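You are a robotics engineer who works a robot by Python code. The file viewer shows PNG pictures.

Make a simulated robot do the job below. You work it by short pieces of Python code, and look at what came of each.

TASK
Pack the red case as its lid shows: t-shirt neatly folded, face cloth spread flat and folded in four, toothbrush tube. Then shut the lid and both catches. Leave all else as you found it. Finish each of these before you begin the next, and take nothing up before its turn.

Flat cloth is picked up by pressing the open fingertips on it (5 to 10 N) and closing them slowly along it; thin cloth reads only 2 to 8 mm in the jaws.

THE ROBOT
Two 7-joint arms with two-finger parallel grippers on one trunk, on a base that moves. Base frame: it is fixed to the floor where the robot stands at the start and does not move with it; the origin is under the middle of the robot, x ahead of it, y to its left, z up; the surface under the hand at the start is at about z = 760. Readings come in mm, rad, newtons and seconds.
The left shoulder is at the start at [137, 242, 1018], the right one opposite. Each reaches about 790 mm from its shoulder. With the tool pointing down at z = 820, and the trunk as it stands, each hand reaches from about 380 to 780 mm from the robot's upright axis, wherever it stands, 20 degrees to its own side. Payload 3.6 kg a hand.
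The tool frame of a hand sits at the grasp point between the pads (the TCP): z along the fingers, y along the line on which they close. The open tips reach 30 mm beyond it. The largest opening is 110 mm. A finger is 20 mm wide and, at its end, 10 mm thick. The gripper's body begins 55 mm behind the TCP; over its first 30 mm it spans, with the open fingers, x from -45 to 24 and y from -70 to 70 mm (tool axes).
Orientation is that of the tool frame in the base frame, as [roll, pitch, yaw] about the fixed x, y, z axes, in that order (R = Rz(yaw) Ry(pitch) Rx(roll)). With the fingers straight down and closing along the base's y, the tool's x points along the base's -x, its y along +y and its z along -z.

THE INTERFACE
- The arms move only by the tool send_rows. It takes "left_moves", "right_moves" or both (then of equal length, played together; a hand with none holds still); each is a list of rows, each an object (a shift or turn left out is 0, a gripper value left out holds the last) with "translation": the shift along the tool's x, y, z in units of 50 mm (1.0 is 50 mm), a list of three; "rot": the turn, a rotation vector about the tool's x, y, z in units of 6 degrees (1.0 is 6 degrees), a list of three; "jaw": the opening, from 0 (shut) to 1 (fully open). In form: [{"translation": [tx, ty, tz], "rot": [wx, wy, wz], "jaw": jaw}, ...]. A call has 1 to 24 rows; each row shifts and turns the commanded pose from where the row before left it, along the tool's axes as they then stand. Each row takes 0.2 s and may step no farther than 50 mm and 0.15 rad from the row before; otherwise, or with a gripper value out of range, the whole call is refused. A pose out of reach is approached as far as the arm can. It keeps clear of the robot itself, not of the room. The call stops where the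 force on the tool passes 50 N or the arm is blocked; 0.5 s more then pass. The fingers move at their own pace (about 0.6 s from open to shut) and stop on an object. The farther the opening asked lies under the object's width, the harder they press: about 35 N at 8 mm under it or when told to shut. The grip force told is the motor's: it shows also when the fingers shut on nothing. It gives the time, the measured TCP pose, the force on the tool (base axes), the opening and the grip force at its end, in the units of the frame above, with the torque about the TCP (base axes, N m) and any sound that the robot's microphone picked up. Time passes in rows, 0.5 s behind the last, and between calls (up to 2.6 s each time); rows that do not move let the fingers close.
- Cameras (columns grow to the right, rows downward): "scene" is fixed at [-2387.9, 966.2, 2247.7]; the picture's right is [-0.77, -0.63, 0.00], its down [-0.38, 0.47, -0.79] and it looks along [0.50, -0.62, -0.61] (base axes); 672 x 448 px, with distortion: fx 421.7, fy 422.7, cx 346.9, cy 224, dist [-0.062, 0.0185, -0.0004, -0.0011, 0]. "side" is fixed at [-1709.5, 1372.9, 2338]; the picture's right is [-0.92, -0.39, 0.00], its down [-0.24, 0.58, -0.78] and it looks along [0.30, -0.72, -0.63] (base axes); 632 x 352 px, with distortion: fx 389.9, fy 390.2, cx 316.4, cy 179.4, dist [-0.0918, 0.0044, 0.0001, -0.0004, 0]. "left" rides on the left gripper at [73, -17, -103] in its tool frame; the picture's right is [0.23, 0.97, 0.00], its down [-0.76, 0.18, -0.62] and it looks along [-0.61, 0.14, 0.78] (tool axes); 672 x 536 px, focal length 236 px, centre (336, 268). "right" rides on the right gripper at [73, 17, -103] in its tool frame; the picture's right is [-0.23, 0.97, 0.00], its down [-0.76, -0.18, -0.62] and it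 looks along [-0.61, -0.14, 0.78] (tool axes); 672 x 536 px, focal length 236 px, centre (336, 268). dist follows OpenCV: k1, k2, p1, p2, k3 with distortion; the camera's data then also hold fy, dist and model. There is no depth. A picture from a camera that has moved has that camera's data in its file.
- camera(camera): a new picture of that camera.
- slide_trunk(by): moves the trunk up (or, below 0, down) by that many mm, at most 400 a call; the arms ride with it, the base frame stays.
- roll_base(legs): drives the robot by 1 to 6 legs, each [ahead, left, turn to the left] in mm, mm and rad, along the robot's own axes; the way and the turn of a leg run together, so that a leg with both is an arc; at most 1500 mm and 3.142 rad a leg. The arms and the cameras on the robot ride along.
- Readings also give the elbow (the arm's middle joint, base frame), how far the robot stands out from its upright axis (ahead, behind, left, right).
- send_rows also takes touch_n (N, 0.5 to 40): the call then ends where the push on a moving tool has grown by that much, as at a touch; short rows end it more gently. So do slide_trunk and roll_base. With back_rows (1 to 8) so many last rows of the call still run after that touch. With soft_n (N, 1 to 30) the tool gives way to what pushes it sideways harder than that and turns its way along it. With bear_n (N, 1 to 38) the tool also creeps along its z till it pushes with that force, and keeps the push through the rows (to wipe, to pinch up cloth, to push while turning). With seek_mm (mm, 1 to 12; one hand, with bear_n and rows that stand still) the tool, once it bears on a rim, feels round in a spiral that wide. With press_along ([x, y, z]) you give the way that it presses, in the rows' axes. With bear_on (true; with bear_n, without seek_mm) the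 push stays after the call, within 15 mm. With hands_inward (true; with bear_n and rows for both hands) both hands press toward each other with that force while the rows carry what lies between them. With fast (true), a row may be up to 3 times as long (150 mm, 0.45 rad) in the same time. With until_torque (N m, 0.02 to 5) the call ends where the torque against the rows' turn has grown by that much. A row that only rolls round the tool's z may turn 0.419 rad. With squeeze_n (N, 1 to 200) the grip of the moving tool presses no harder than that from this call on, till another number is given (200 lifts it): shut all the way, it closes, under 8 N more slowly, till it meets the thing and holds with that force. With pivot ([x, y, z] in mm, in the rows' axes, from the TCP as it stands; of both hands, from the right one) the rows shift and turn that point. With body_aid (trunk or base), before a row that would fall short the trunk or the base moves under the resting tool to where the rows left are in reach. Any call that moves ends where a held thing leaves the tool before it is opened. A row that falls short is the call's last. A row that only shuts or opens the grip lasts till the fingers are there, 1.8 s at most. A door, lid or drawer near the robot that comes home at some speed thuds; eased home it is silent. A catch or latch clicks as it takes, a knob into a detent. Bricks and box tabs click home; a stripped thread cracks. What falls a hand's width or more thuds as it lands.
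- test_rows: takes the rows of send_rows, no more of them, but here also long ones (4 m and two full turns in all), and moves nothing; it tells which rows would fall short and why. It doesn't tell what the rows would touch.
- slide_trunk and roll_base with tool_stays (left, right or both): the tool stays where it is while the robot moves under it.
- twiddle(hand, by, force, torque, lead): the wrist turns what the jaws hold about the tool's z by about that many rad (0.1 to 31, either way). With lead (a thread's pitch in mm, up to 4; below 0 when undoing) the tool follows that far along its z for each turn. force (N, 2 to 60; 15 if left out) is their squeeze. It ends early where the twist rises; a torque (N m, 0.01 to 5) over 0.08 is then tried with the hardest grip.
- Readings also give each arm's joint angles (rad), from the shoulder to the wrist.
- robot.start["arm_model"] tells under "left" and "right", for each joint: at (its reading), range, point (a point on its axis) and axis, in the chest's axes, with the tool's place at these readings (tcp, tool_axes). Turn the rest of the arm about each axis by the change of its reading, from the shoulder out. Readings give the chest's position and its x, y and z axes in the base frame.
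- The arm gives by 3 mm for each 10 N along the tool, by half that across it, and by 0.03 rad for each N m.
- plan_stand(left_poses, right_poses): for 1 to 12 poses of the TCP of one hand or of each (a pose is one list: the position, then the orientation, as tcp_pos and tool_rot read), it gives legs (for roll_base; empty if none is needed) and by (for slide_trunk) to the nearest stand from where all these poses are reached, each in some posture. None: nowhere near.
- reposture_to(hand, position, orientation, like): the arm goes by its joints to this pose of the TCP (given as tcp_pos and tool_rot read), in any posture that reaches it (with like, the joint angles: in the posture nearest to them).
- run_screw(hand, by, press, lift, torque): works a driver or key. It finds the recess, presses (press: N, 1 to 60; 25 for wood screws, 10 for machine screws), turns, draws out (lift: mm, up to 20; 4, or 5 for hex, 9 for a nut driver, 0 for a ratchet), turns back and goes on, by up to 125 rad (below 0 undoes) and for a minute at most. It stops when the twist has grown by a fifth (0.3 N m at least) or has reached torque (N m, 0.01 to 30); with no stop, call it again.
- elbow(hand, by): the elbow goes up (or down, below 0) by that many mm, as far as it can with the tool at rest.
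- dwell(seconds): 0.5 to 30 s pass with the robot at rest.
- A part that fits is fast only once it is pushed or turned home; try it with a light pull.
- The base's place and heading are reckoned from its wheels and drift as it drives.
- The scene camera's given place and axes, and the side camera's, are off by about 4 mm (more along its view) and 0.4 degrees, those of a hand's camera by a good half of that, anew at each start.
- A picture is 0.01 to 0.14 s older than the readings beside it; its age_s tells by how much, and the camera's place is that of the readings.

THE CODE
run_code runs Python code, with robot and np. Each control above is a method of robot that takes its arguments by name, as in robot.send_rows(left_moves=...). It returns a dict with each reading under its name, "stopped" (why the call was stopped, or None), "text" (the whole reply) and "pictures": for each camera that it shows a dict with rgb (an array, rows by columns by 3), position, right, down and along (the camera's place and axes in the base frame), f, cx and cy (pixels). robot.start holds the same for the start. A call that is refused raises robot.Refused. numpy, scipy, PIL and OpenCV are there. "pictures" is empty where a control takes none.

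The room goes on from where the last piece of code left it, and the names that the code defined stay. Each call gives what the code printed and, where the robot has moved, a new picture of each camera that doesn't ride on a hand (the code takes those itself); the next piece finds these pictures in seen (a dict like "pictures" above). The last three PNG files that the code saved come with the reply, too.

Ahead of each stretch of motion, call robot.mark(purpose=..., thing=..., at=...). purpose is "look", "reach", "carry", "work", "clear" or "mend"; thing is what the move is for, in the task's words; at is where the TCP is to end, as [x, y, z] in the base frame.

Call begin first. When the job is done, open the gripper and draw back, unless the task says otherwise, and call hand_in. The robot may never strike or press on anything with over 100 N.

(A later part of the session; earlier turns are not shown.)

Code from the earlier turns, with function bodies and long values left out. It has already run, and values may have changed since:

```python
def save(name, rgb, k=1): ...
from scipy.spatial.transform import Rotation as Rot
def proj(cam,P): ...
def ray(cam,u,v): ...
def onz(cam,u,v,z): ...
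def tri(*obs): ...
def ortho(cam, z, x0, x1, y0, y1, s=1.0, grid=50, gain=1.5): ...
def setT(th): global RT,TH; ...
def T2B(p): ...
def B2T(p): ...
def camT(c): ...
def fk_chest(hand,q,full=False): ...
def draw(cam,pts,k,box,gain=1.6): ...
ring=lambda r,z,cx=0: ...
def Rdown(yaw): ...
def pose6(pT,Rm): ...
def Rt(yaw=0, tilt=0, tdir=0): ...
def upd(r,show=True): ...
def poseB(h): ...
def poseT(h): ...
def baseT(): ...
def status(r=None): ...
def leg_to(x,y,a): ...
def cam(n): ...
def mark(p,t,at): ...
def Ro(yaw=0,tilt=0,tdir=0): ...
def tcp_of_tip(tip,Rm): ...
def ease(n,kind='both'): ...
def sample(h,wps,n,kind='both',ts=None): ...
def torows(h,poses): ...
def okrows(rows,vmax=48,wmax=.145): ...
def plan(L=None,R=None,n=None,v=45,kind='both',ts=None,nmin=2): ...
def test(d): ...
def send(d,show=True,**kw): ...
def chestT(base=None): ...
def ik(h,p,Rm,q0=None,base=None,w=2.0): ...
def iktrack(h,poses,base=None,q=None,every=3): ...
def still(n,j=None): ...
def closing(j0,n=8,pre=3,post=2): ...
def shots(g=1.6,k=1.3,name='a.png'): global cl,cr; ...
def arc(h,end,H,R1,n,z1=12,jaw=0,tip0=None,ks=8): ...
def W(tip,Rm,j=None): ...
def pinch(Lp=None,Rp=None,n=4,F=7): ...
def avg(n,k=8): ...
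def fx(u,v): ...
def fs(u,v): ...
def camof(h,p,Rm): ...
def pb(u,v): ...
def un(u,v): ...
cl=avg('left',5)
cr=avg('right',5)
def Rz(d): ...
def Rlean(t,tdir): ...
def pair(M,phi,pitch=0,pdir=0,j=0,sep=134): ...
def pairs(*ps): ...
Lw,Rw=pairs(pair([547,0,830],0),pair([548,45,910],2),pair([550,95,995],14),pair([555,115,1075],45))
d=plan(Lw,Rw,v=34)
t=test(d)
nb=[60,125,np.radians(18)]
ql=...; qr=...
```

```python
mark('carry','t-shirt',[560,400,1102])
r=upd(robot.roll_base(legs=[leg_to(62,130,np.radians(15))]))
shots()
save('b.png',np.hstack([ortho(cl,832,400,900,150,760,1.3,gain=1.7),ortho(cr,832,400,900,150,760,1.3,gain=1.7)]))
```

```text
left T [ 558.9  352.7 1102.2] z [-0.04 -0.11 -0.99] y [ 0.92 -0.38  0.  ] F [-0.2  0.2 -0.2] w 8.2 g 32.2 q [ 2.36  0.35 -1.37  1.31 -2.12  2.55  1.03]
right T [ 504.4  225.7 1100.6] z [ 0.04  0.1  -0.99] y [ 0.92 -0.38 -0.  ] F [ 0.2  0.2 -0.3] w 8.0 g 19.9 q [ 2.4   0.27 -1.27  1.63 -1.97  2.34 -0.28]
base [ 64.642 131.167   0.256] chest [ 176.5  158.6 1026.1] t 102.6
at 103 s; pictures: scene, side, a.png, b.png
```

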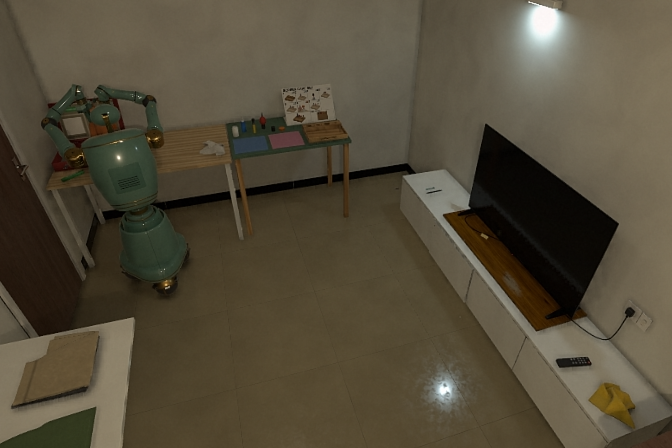

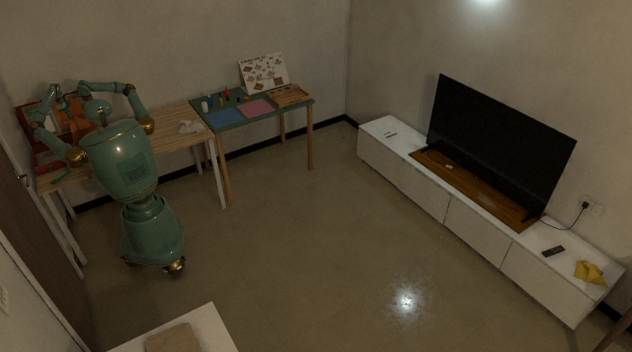

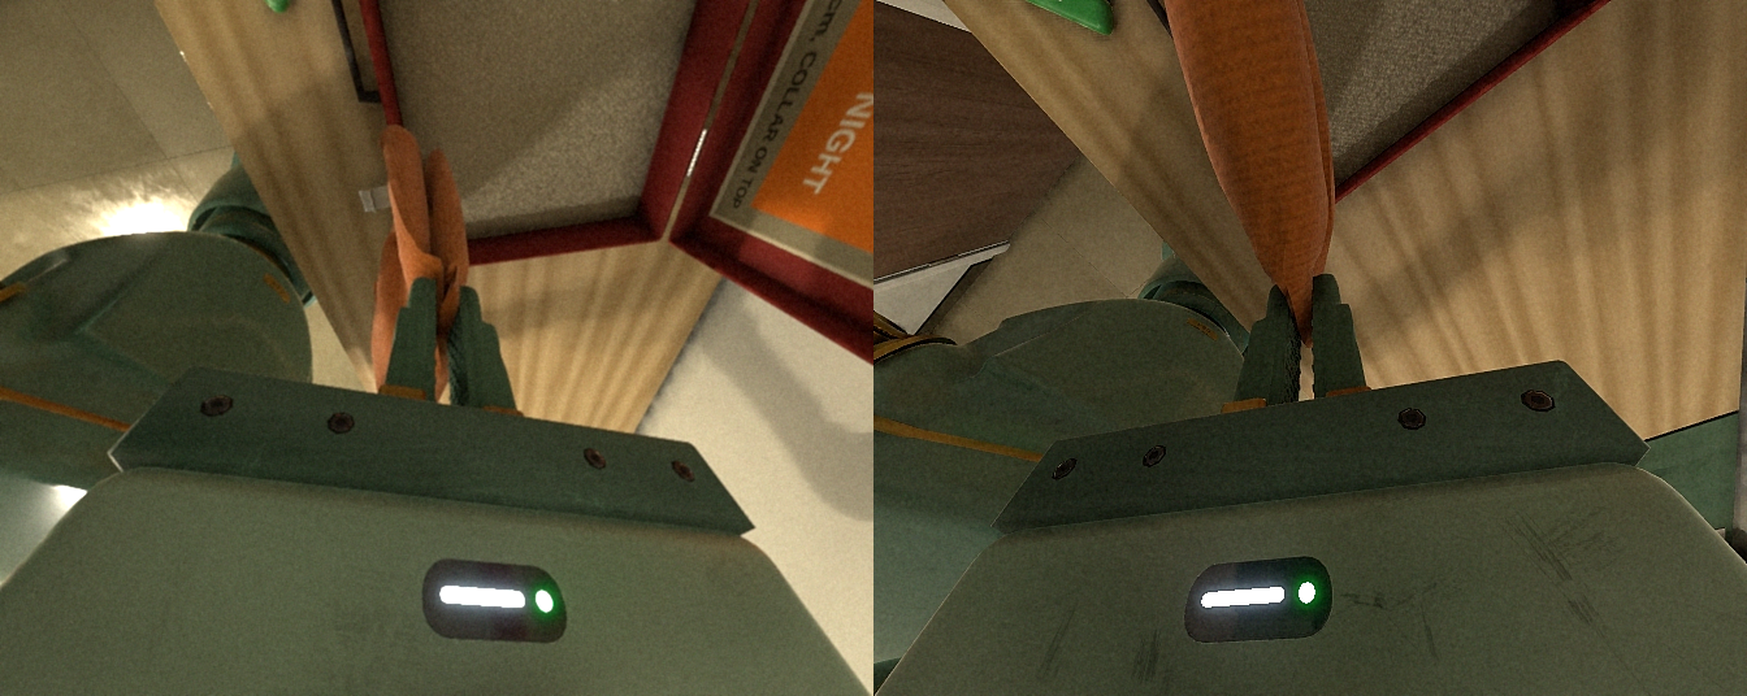

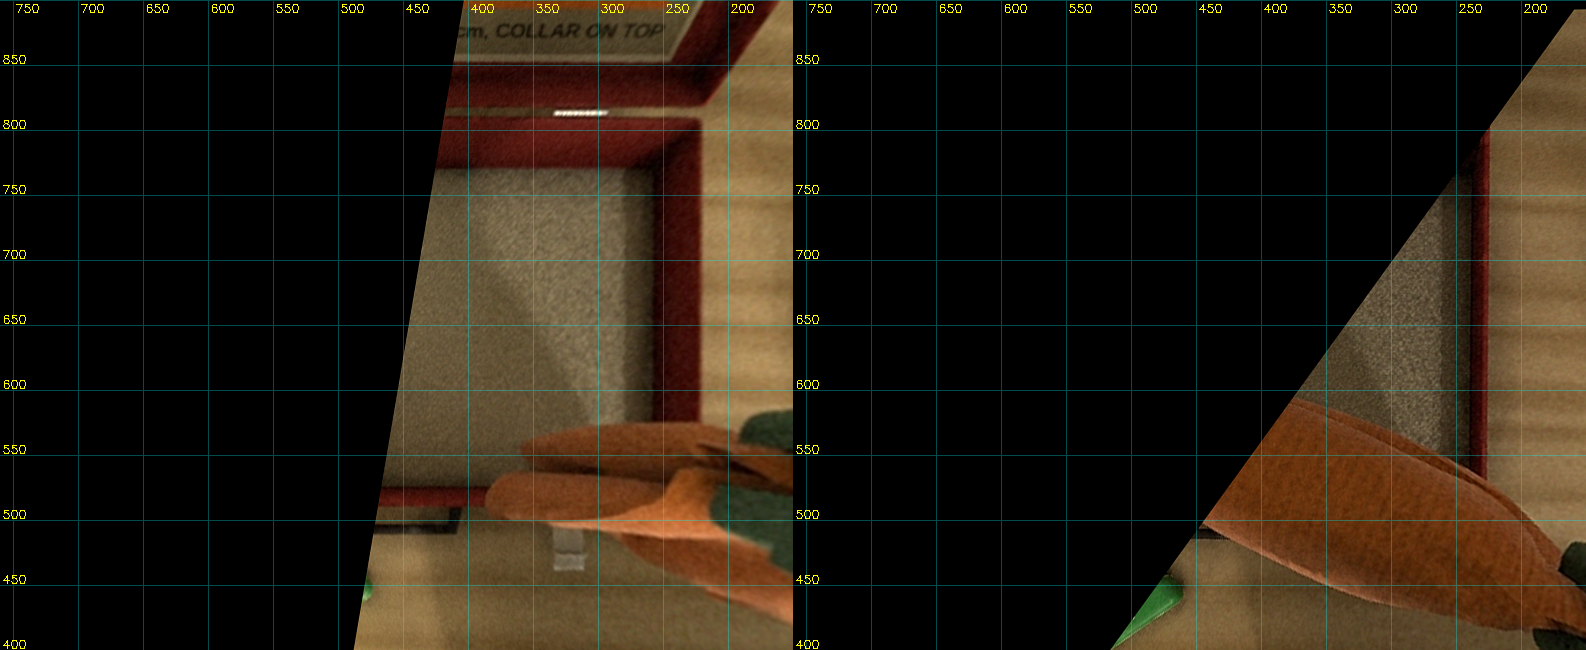

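```python
Y=360
Lw,Rw=pairs(pair([620,330,1078],82,8),pair([715,Y,1070],90,22),pair([765,Y,1038],90,30),pair([786,Y,1010],90,32))
d=plan(Lw,Rw,v=26); t=test(d)
if 'every row' in t['text']:
    mark('carry','t-shirt',Lw[-1][0]); send(d); shots()
```

```text
17 rows: every row is in reach
left joints allow a turn about the tool's z of: [4.363, -1.745]|right joints allow a turn about the tool's z of: [4.189, -2.094]
left T [ 772.   430.  1034.7] z [ 0.53 -0.12 -0.84] y [0.85 0.   0.53] F [ 0.1  1.5 -1.4] w 7.5 g 30.1 q [ 2.05  0.23 -1.13  0.87 -2.39  1.75  1.35]
right T [ 768.   289.3 1035.3] z [ 0.52  0.12 -0.84] y [ 0.85 -0.    0.53] F [ 0.   0.  -0.3] w 8.0 g 19.1 q [ 2.26  0.05 -1.58  0.94 -2.28  1.74 -0.98]
base [ 64.642 131.167   0.256] chest [ 176.7  158.4 1026.1] t 109.7
at 110 s; pictures: scene, side, a.png
```

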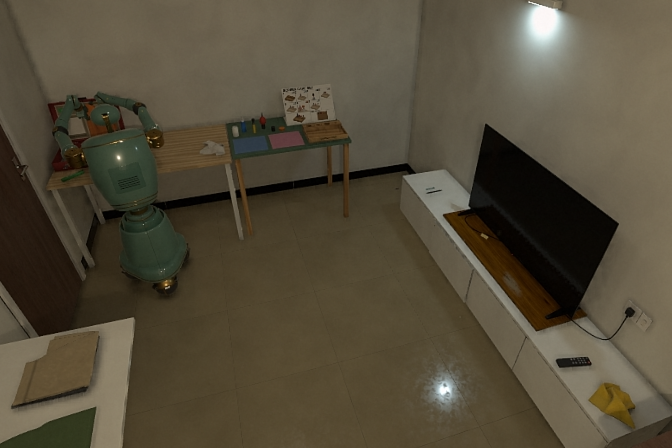

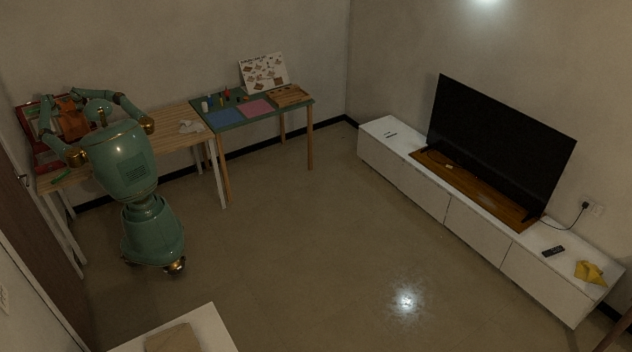

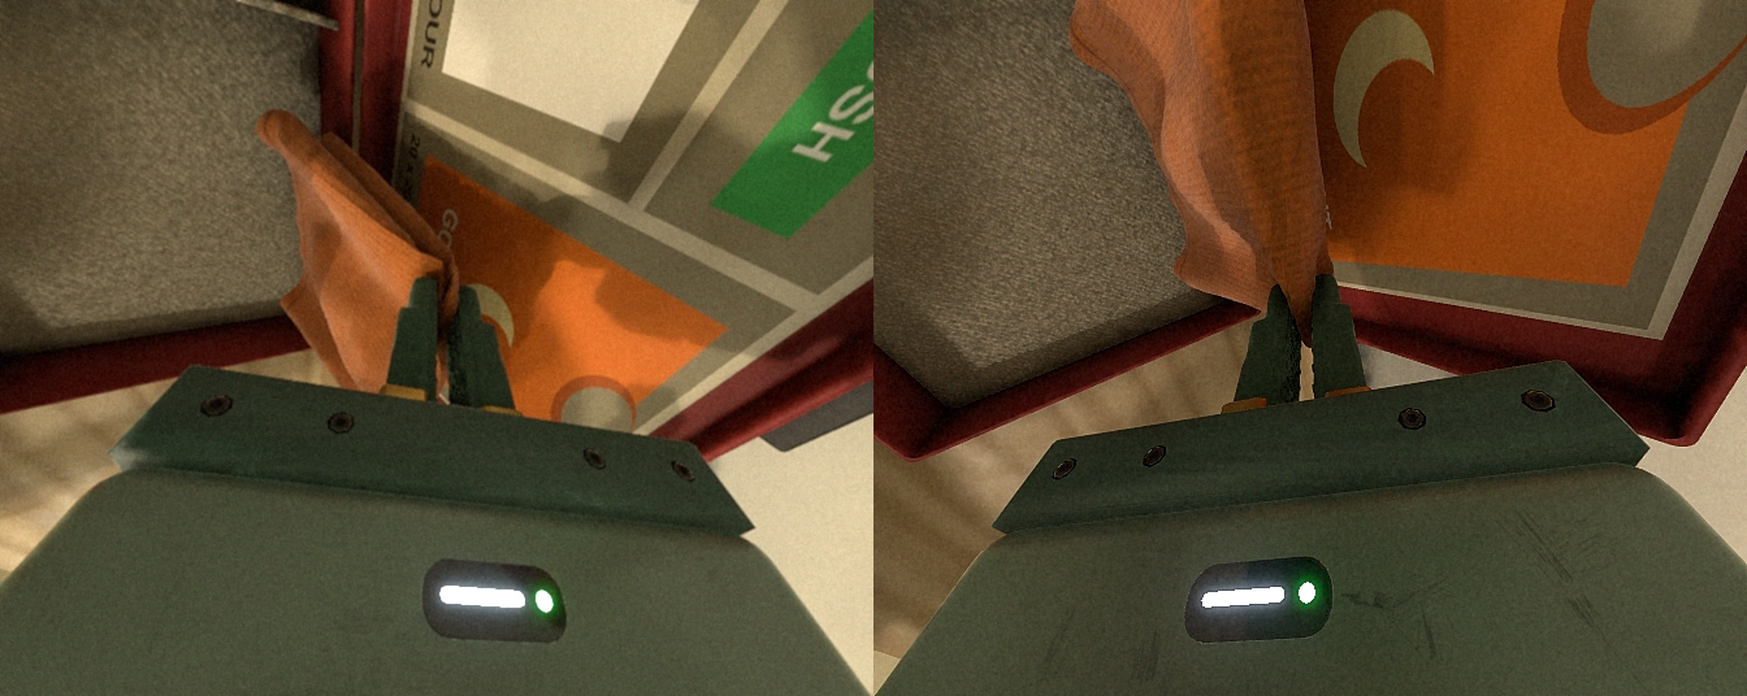

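```python
def A(u,v): return (cl,u/1.3,v/1.3) if u<873.6 else (cr,(u-873.6)/1.3,v/1.3)
print(tri(A(258,127),A(1072,37))); print(tri(A(281,303),A(1177,272)))
for z in (770,790,810): print(z,np.round(onz(*A(258,127),z)),np.round(onz(*A(281,303),z)),np.round(onz(*A(330,133),z)))
save('a.png',np.hstack([draw(cl,[],3,(160,40,420,320),2.2),draw(cr,[],3,(120,0,400,280),2.2)]))
```

```text
(array([743.20804126, 446.96276177, 842.70397616]), [1.5444139657518923, 1.5444139657517941])
(array([741.04970892, 292.29371986, 832.37898581]), [1.4883054237533806, 1.4883054237533577])
770 [751. 428. 770.] [747. 241. 770.] [810. 430. 770.]
790 [748. 433. 790.] [744. 258. 790.] [804. 435. 790.]
810 [746. 438. 810.] [742. 274. 810.] [798. 440. 810.]
at 110 s; pictures: a.png
```

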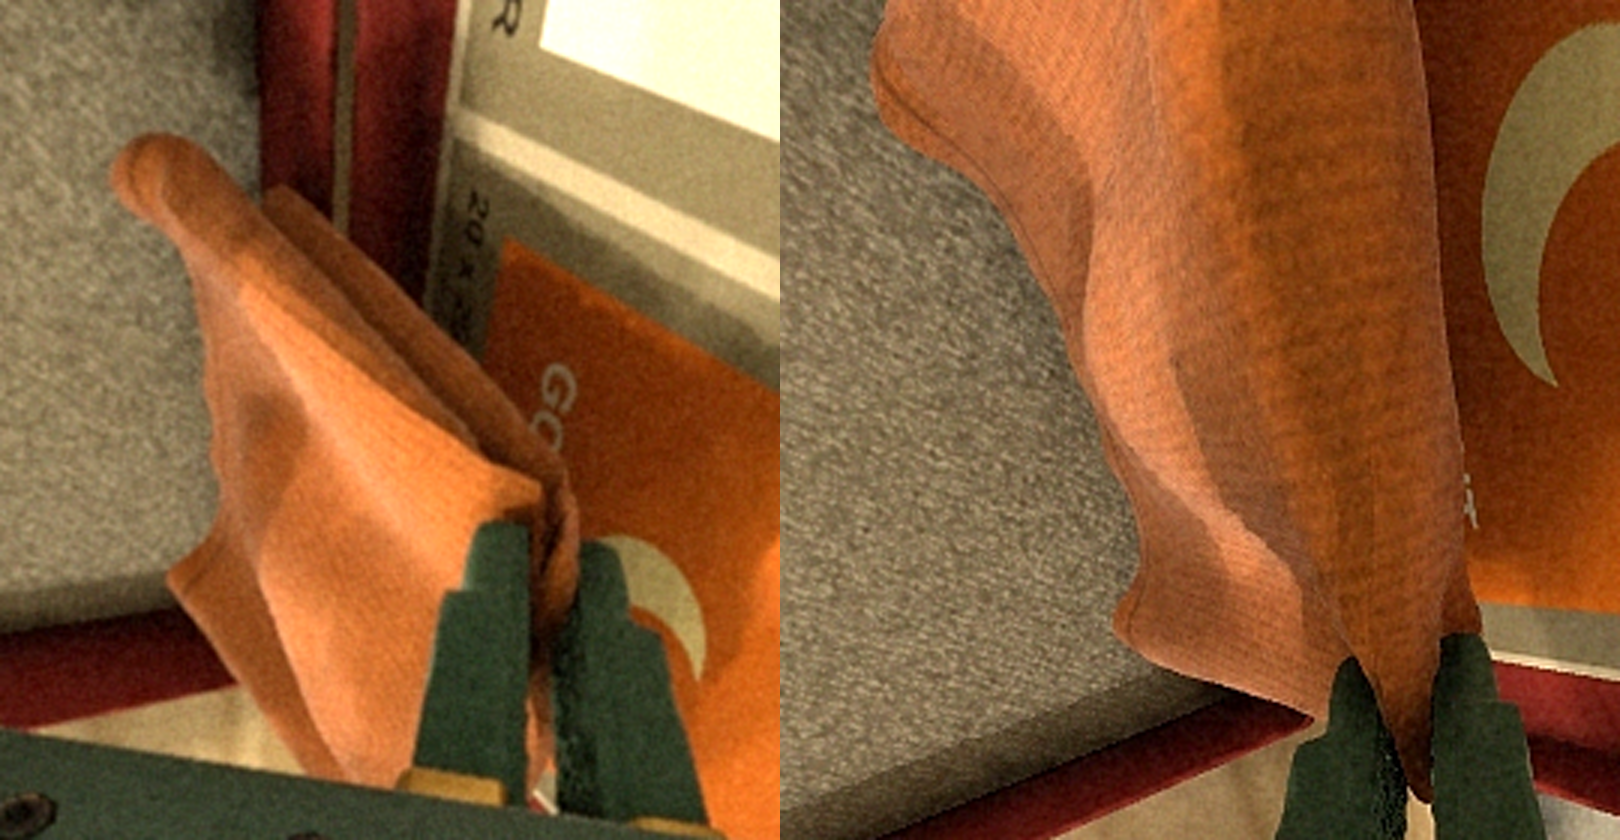

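```python
Lw,Rw=pairs(pair([790,Y,988],90,32),pair([808,Y,966],90,34),pair([800,Y,944],90,33),pair([745,Y,912],90,28),pair([672,Y,852],90,21),pair([612,Y,808],90,14),pair([578,Y,790],90,11))
d=plan(Lw,Rw,n=24); print([okrows(v) for v in d.values()]); t=test(d)
if 'every row' in t['text']:
    mark('carry','t-shirt',Lw[-1][0]); send(d); shots()
    save('b.png',np.hstack([ortho(cl,785,490,830,200,540,2.4,gain=1.8),ortho(cr,785,490,830,200,540,2.4,gain=1.8)]))
```

```text
[True, True]
24 rows: every row is in reach
left joints allow a turn about the tool's z of: [5.061, -1.571]|right joints allow a turn about the tool's z of: [3.665, -2.793]
left T [574.7 431.  819.7] z [ 0.19 -0.13 -0.97] y [ 0.98 -0.    0.19] F [0.5 0.3 0.5] w 7.5 g 29.4 q [ 1.6   0.73 -1.22  1.84 -2.4   1.87  1.76]
right T [571.5 289.2 819.2] z [ 0.19  0.13 -0.97] y [0.98 0.   0.2 ] F [0.8 0.4 2. ] w 8.0 g 19.8 q [ 1.89  0.2  -1.61  1.72 -2.35  1.74 -0.33]
base [ 64.642 131.167   0.256] chest [ 176.5  158.3 1025.9] t 118.1
at 118 s; pictures: scene, side, a.png, b.png
```

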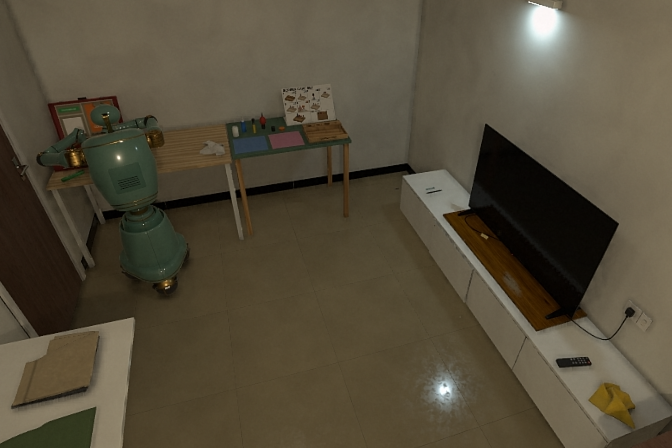

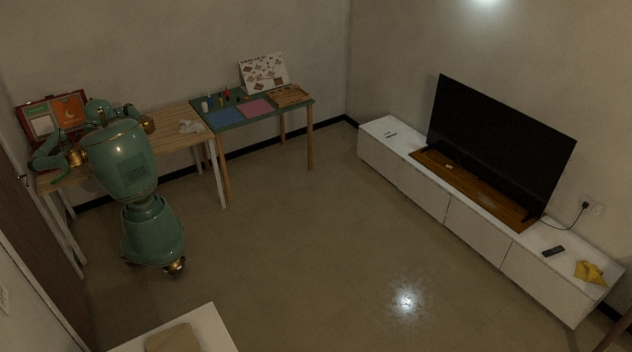

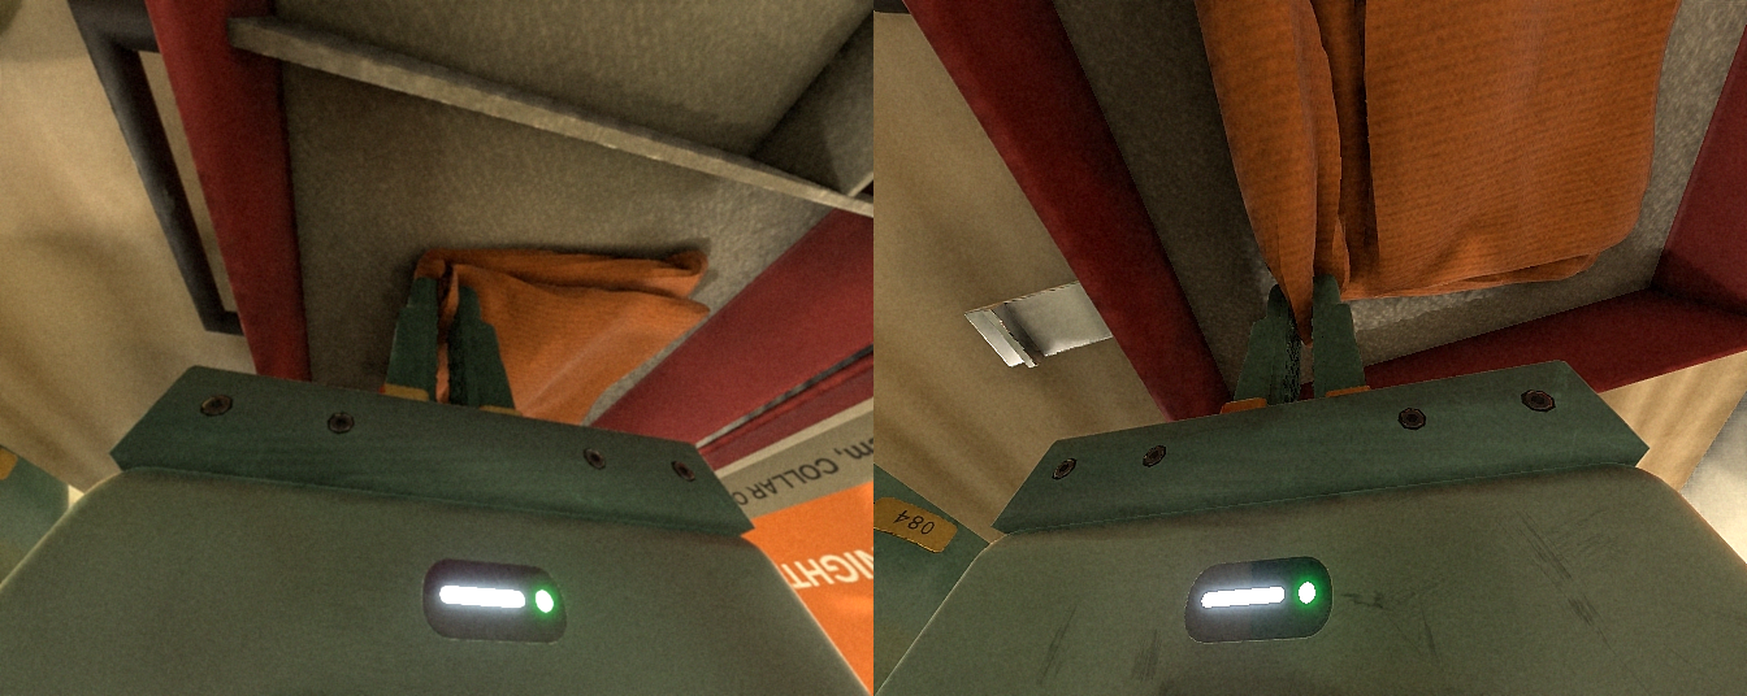

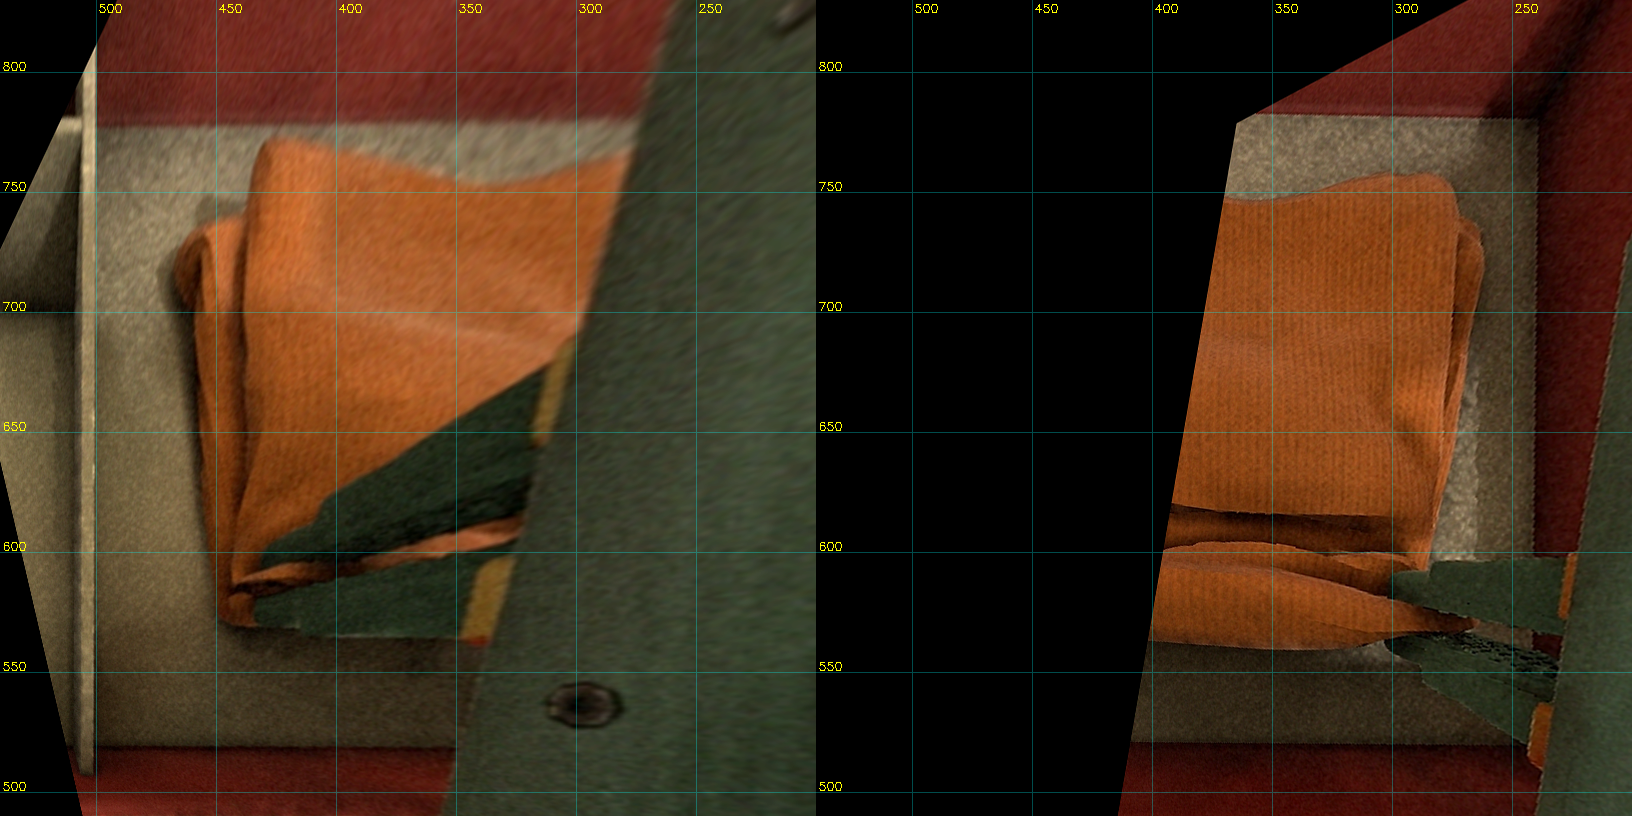

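```python
Lw,Rw=pairs(pair([615,Y,860],90,10),pair([660,Y-5,960],90,8),pair([630,335,1040],82,4),pair([545,292,1052],68,0))
d=plan(Lw,Rw,v=34); t=test(d)
if 'every row' in t['text']:
    mark('mend','t-shirt',[600,160,1082]); r=send(d,show=False)
    if not r['stopped']: r=upd(robot.roll_base(legs=[leg_to(59,140,np.radians(-7))]))
    shots()
```

```text
18 rows: every row is in reach
left T [ 616.5  161.  1081.8] z [-0.08 -0.08 -0.99] y [ 0.73 -0.69 -0.  ] F [-0.1  0.4 -0.3] w 7.2 g 28.7 q [ 2.34  0.35 -1.42  1.29 -2.08  2.47  1.05]
right T [ 517.    62.3 1081.1] z [ 0.08  0.09 -0.99] y [ 0.72 -0.69 -0.  ] F [ 0.2 -0.2 -0.2] w 7.8 g 19.3 q [ 2.35  0.29 -1.3   1.65 -1.96  2.26 -0.26]
base [ 5.55060e+01  1.36273e+02 -1.18000e-01] chest [ 174.   123.1 1027.1] t 124.1
at 125 s; pictures: scene, side, a.png
```

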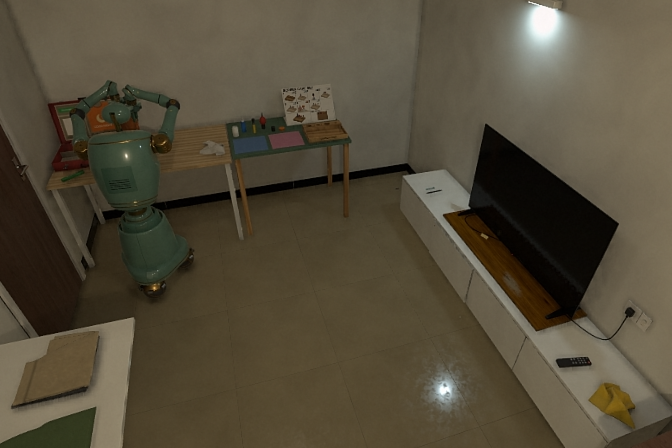

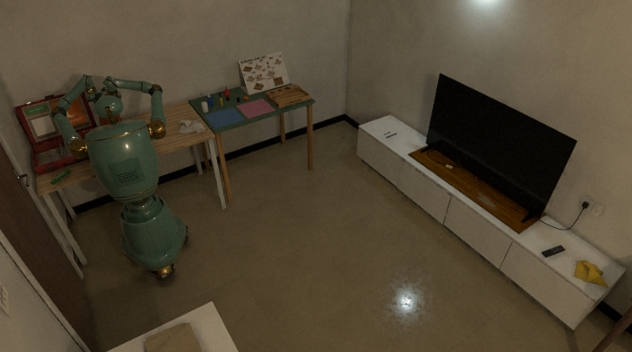

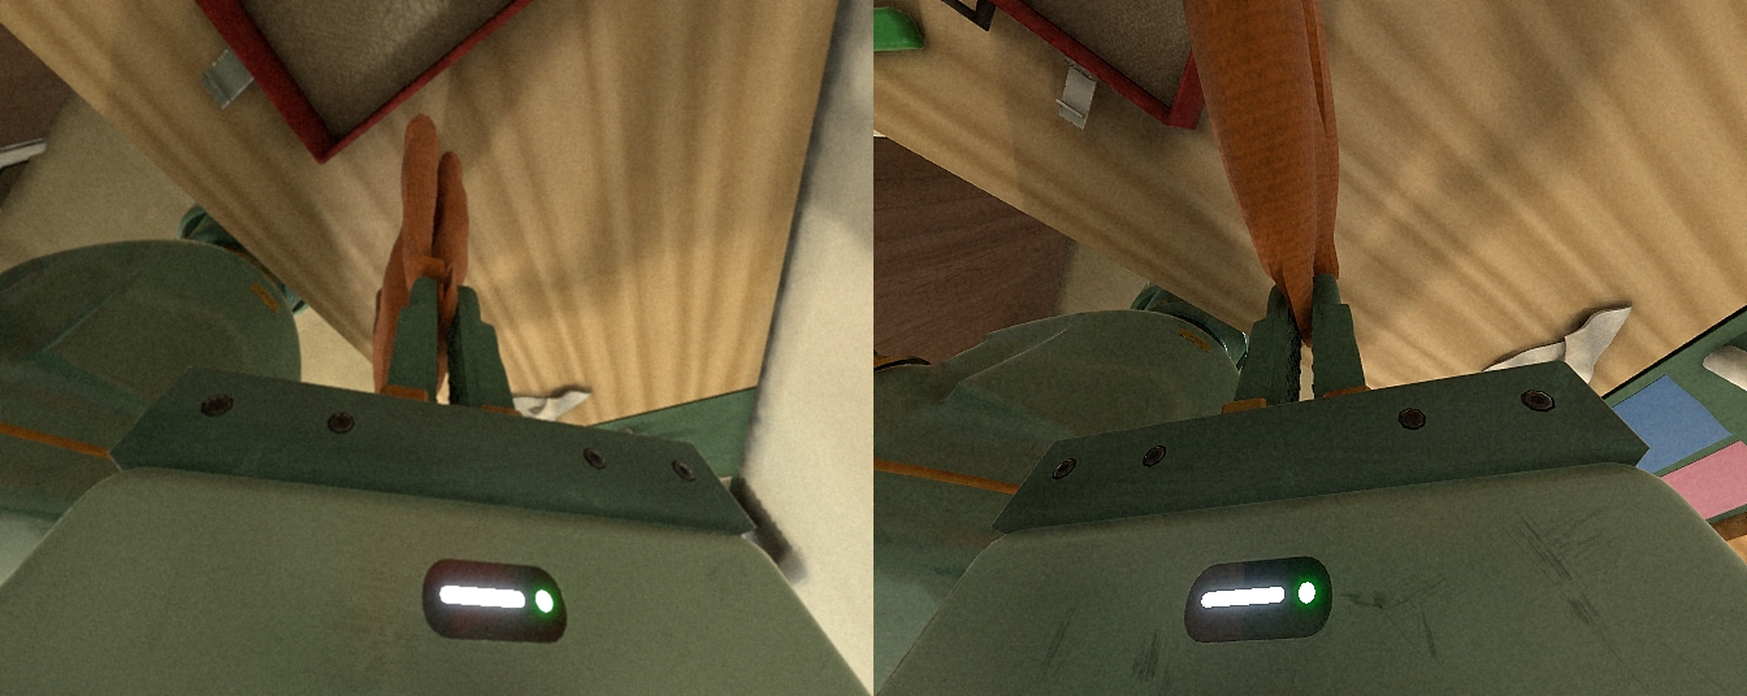

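```python
Lw,Rw=pairs(pair([555,160,1025],14),pair([550,180,980],0),pair([550,172,945],0),pair([550,115,905],0,4,90),pair([550,40,836],0,8,90),pair([550,-14,786],0,10,90))
d=plan(Lw,Rw,v=32); t=test(d)
if 'every row' in t['text']:
    mark('mend','t-shirt',Lw[-1][0]); send(d); shots()
    save('b.png',np.hstack([ortho(cl,778,420,680,-120,240,2.3,gain=1.8),ortho(cr,778,420,680,-120,240,2.3,gain=1.8)]))
```

```text
rows 25 (first 24 tested)
25 rows: every row is in reach
left joints allow a turn about the tool's z of: [3.316, -2.793]|right joints allow a turn about the tool's z of: [2.443, -4.189]
left T [620.7 -20.4 815.5] z [-0.12  0.17 -0.98] y [-0.   -0.99 -0.17] F [-0.6  0.9  0.1] w 7.2 g 28.6 q [ 1.92 -0.39 -1.74  0.57 -2.1   2.09  0.36]
right T [479.6 -16.3 815.2] z [ 0.12  0.17 -0.98] y [ 0.   -0.99 -0.17] F [0.6 0.3 0.4] w 7.8 g 19.0 q [ 1.62  0.7  -1.34  2.29 -2.4   1.89  0.83]
base [ 5.55060e+01  1.36273e+02 -1.18000e-01] chest [ 174.1  123.5 1027.1] t 131.8
at 132 s; pictures: scene, side, a.png, b.png
```

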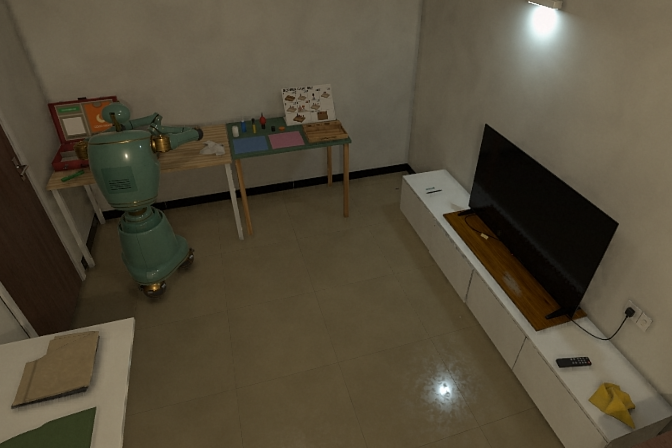

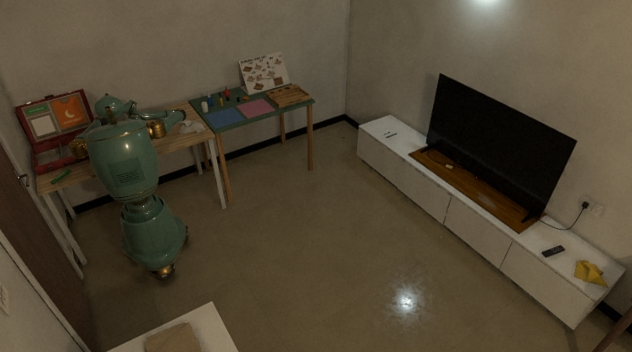

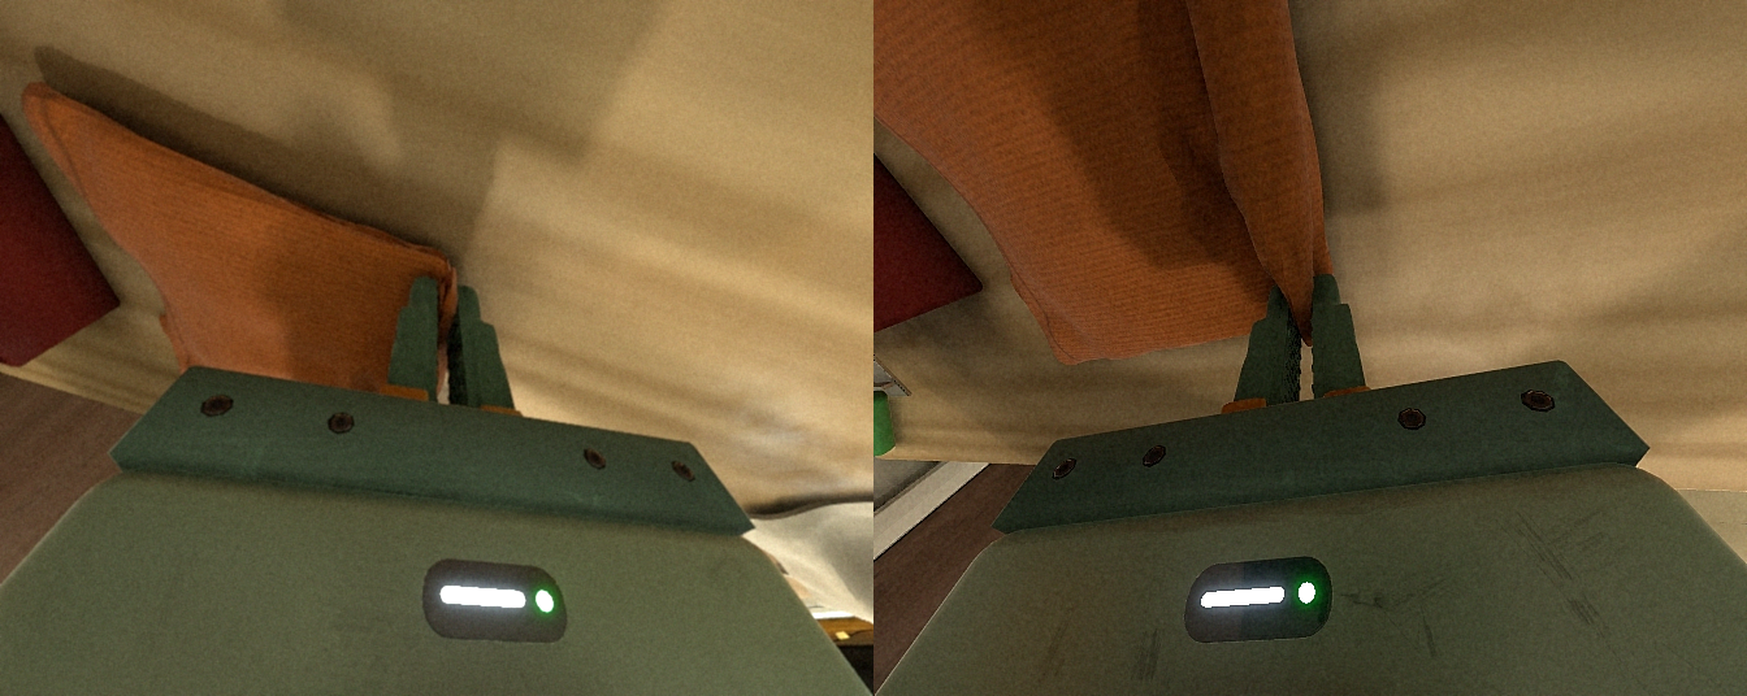

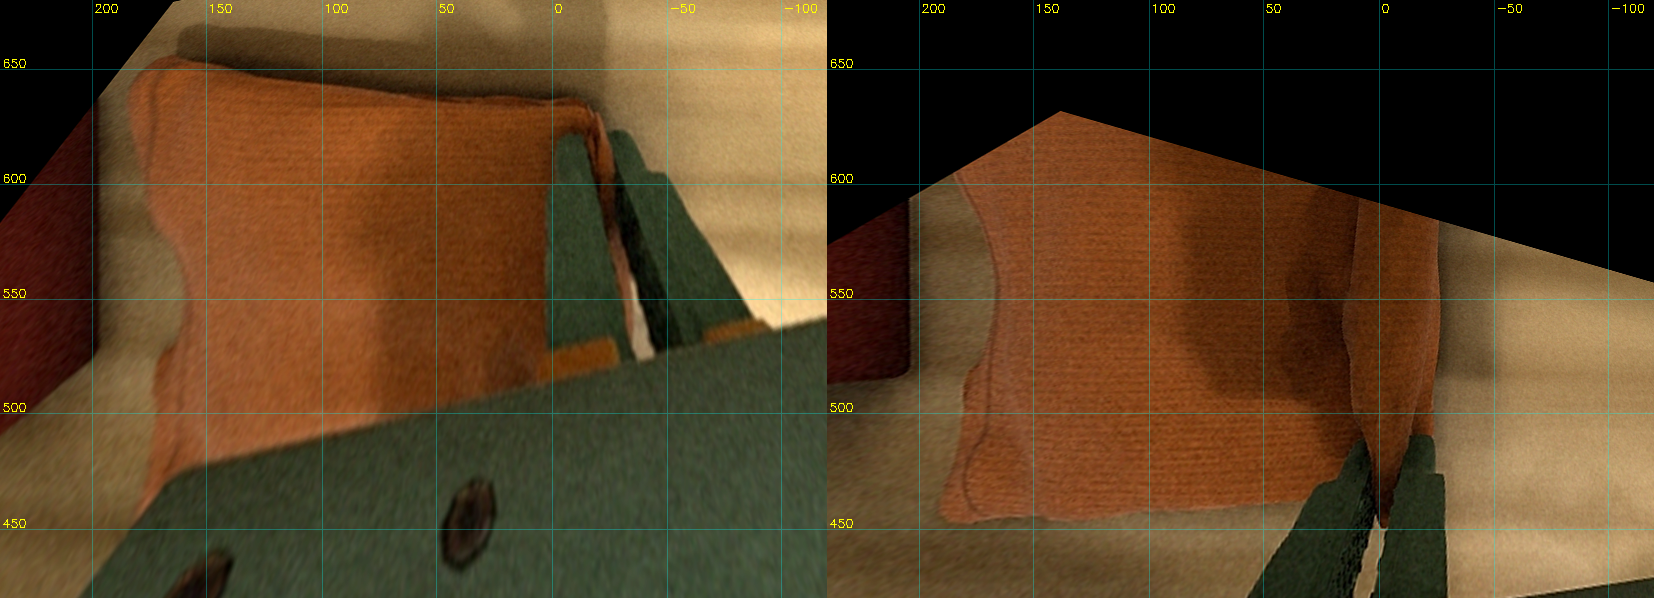

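```python
Lw=[W([617,-15,788],Ro(180,10,135),.3),W([620,-14,830],Ro(180,7,180),.33),W([640,90,850],Ro(180,7,180),.33),W([648,162,812],Ro(180,7,180),.33)]
Rw=[W([483,-11,788],Ro(-180,10,45),.3),W([480,-10,830],Ro(-180,7,0),.33),W([464,95,850],Ro(-180,7,0),.33),W([457,168,812],Ro(-180,7,0),.33)]
d=plan(Lw,Rw,n=13,ts=[3/13,5/13,9/13,1],kind='lin'); print([okrows(v) for v in d.values()]); t=test(d)
if 'every row' in t['text']:
    mark('mend','t-shirt',Lw[-1][0]); send(d); shots(2)
    save('b.png',np.hstack([ortho(cl,778,420,700,-80,260,2.4,gain=2),ortho(cr,778,420,700,-80,260,2.4,gain=2)]))
```

```text
[True, True]
13 rows: every row is in reach
left joints allow a turn about the tool's z of: [3.491, -2.793]|right joints allow a turn about the tool's z of: [2.094, -4.363]
left T [651.8 161.9 842.5] z [-0.12  0.   -0.99] y [-0. -1. -0.] F [-0.  -0.1  0. ] w 36.2 g 0.0 q [ 1.93  0.37 -1.58  1.4  -2.09  1.99  0.49]
right T [453.  167.8 841.8] z [ 0.13 -0.   -0.99] y [ 0. -1.  0.] F [-0.3 -0.5 -0.1] w 35.8 g 0.0 q [ 1.81 -0.04 -1.48  1.93 -2.49  2.14  1.08]
base [ 5.55060e+01  1.36273e+02 -1.18000e-01] chest [ 173.3  123.1 1028. ] t 138.0
at 138 s; pictures: scene, side, a.png, b.png
```

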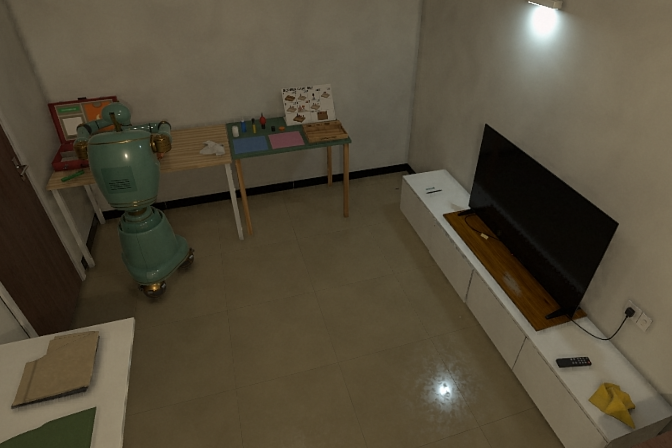

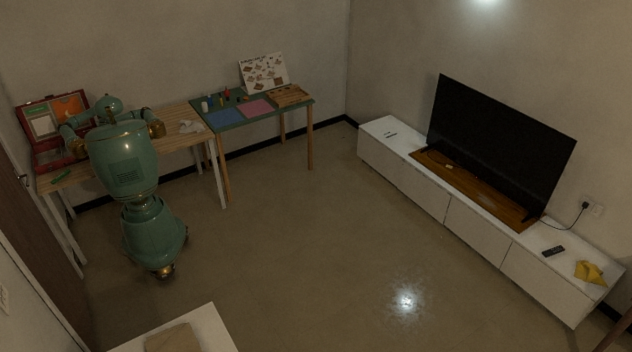

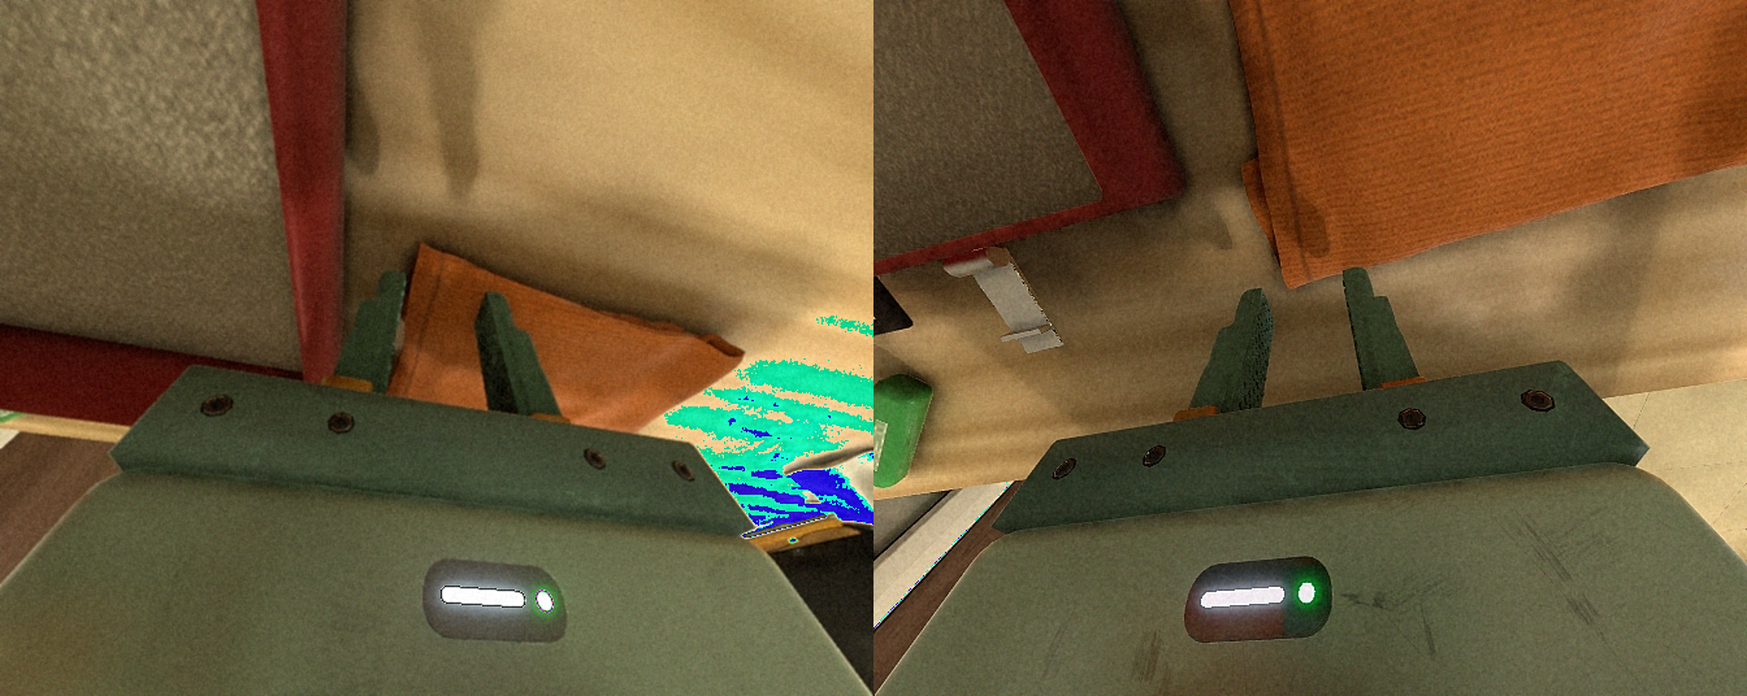

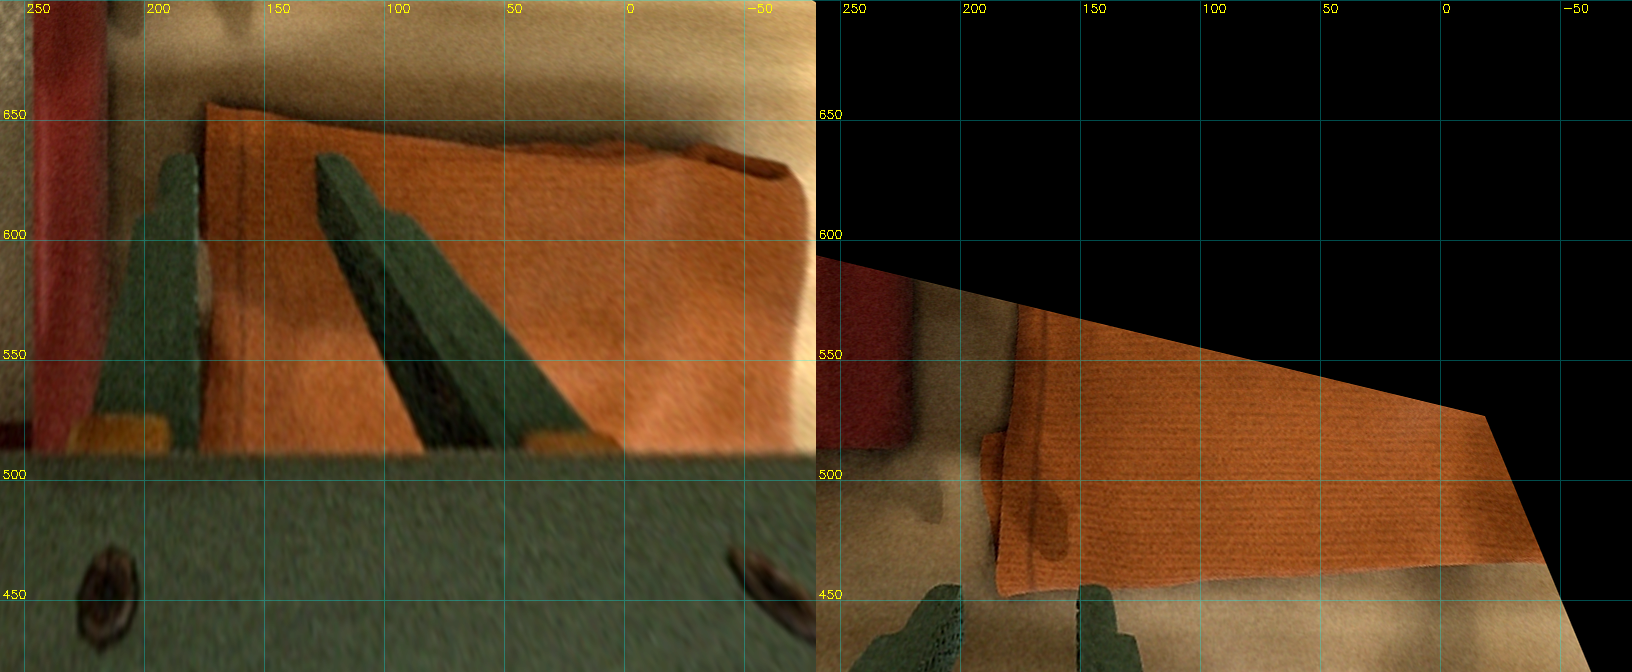

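```python
def shots(g=1.6,k=1.3,name='a.png'):
    global cl,cr
    cl=cam('left'); cr=cam('right')
    save(name,np.clip(np.hstack([cl['rgb'],cr['rgb']]).astype(float)*g,0,255).astype(np.uint8),k)
mark('mend','t-shirt',[648,147,797])
d=plan([W([645,147,785],Ro(180,4,180),.3),W([644,147,771],Ro(180,3,180),.3)],[W([460,157,785],Ro(-180,4,0),.3),W([461,157,771],Ro(-180,3,0),.3)],n=4)
d={k:v+still(4,.3) for k,v in d.items()}
r=send(d,bear_n=4)
if not r['stopped']: send({k:closing(.3,5,0,2) for k in d},bear_n=4)
shots()
```

```text
left joints allow a turn about the tool's z of: [3.665, -2.618]|right joints allow a turn about the tool's z of: [2.094, -4.363]
left T [644.7 146.1 796.3] z [-0.05  0.   -1.  ] y [-0. -1. -0.] F [0.1 0.2 3. ] w 33.2 g 0.0 q [ 1.83  0.36 -1.59  1.46 -2.17  1.87  0.62]
right T [459.1 157.1 797.6] z [ 0.05  0.   -1.  ] y [ 0. -1. -0.] F [ 0.4 -0.   2.7] w 32.8 g 0.0 q [ 1.71  0.02 -1.53  1.89 -2.48  2.06  1.04]
base [ 5.55060e+01  1.36273e+02 -1.18000e-01] chest [ 173.1  123.2 1028.1] t 139.8
left joints allow a turn about the tool's z of: [3.665, -2.618]|right joints allow a turn about the tool's z of: [2.094, -4.363]
left T [644.9 146.6 796.6] z [-0.06  0.   -1.  ] y [ 0. -1. -0.] F [-0.2  0.7  3.9] w 7.2 g 7.4 q [ 1.84  0.35 -1.59  1.46 -2.17  1.87  0.62]
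right T [459.2 157.2 796.7] z [ 0.05 -0.   -1.  ] y [-0. -1.  0.] F [-0.7 -0.1  3.7] w 2.0 g 27.9 q [ 1.71  0.01 -1.53  1.89 -2.48  2.06  1.05]
base [ 5.55060e+01  1.36273e+02 -1.18000e-01] chest [ 172.9  123.2 1028.1] t 147.0
at 147 s; pictures: scene, side, a.png
```

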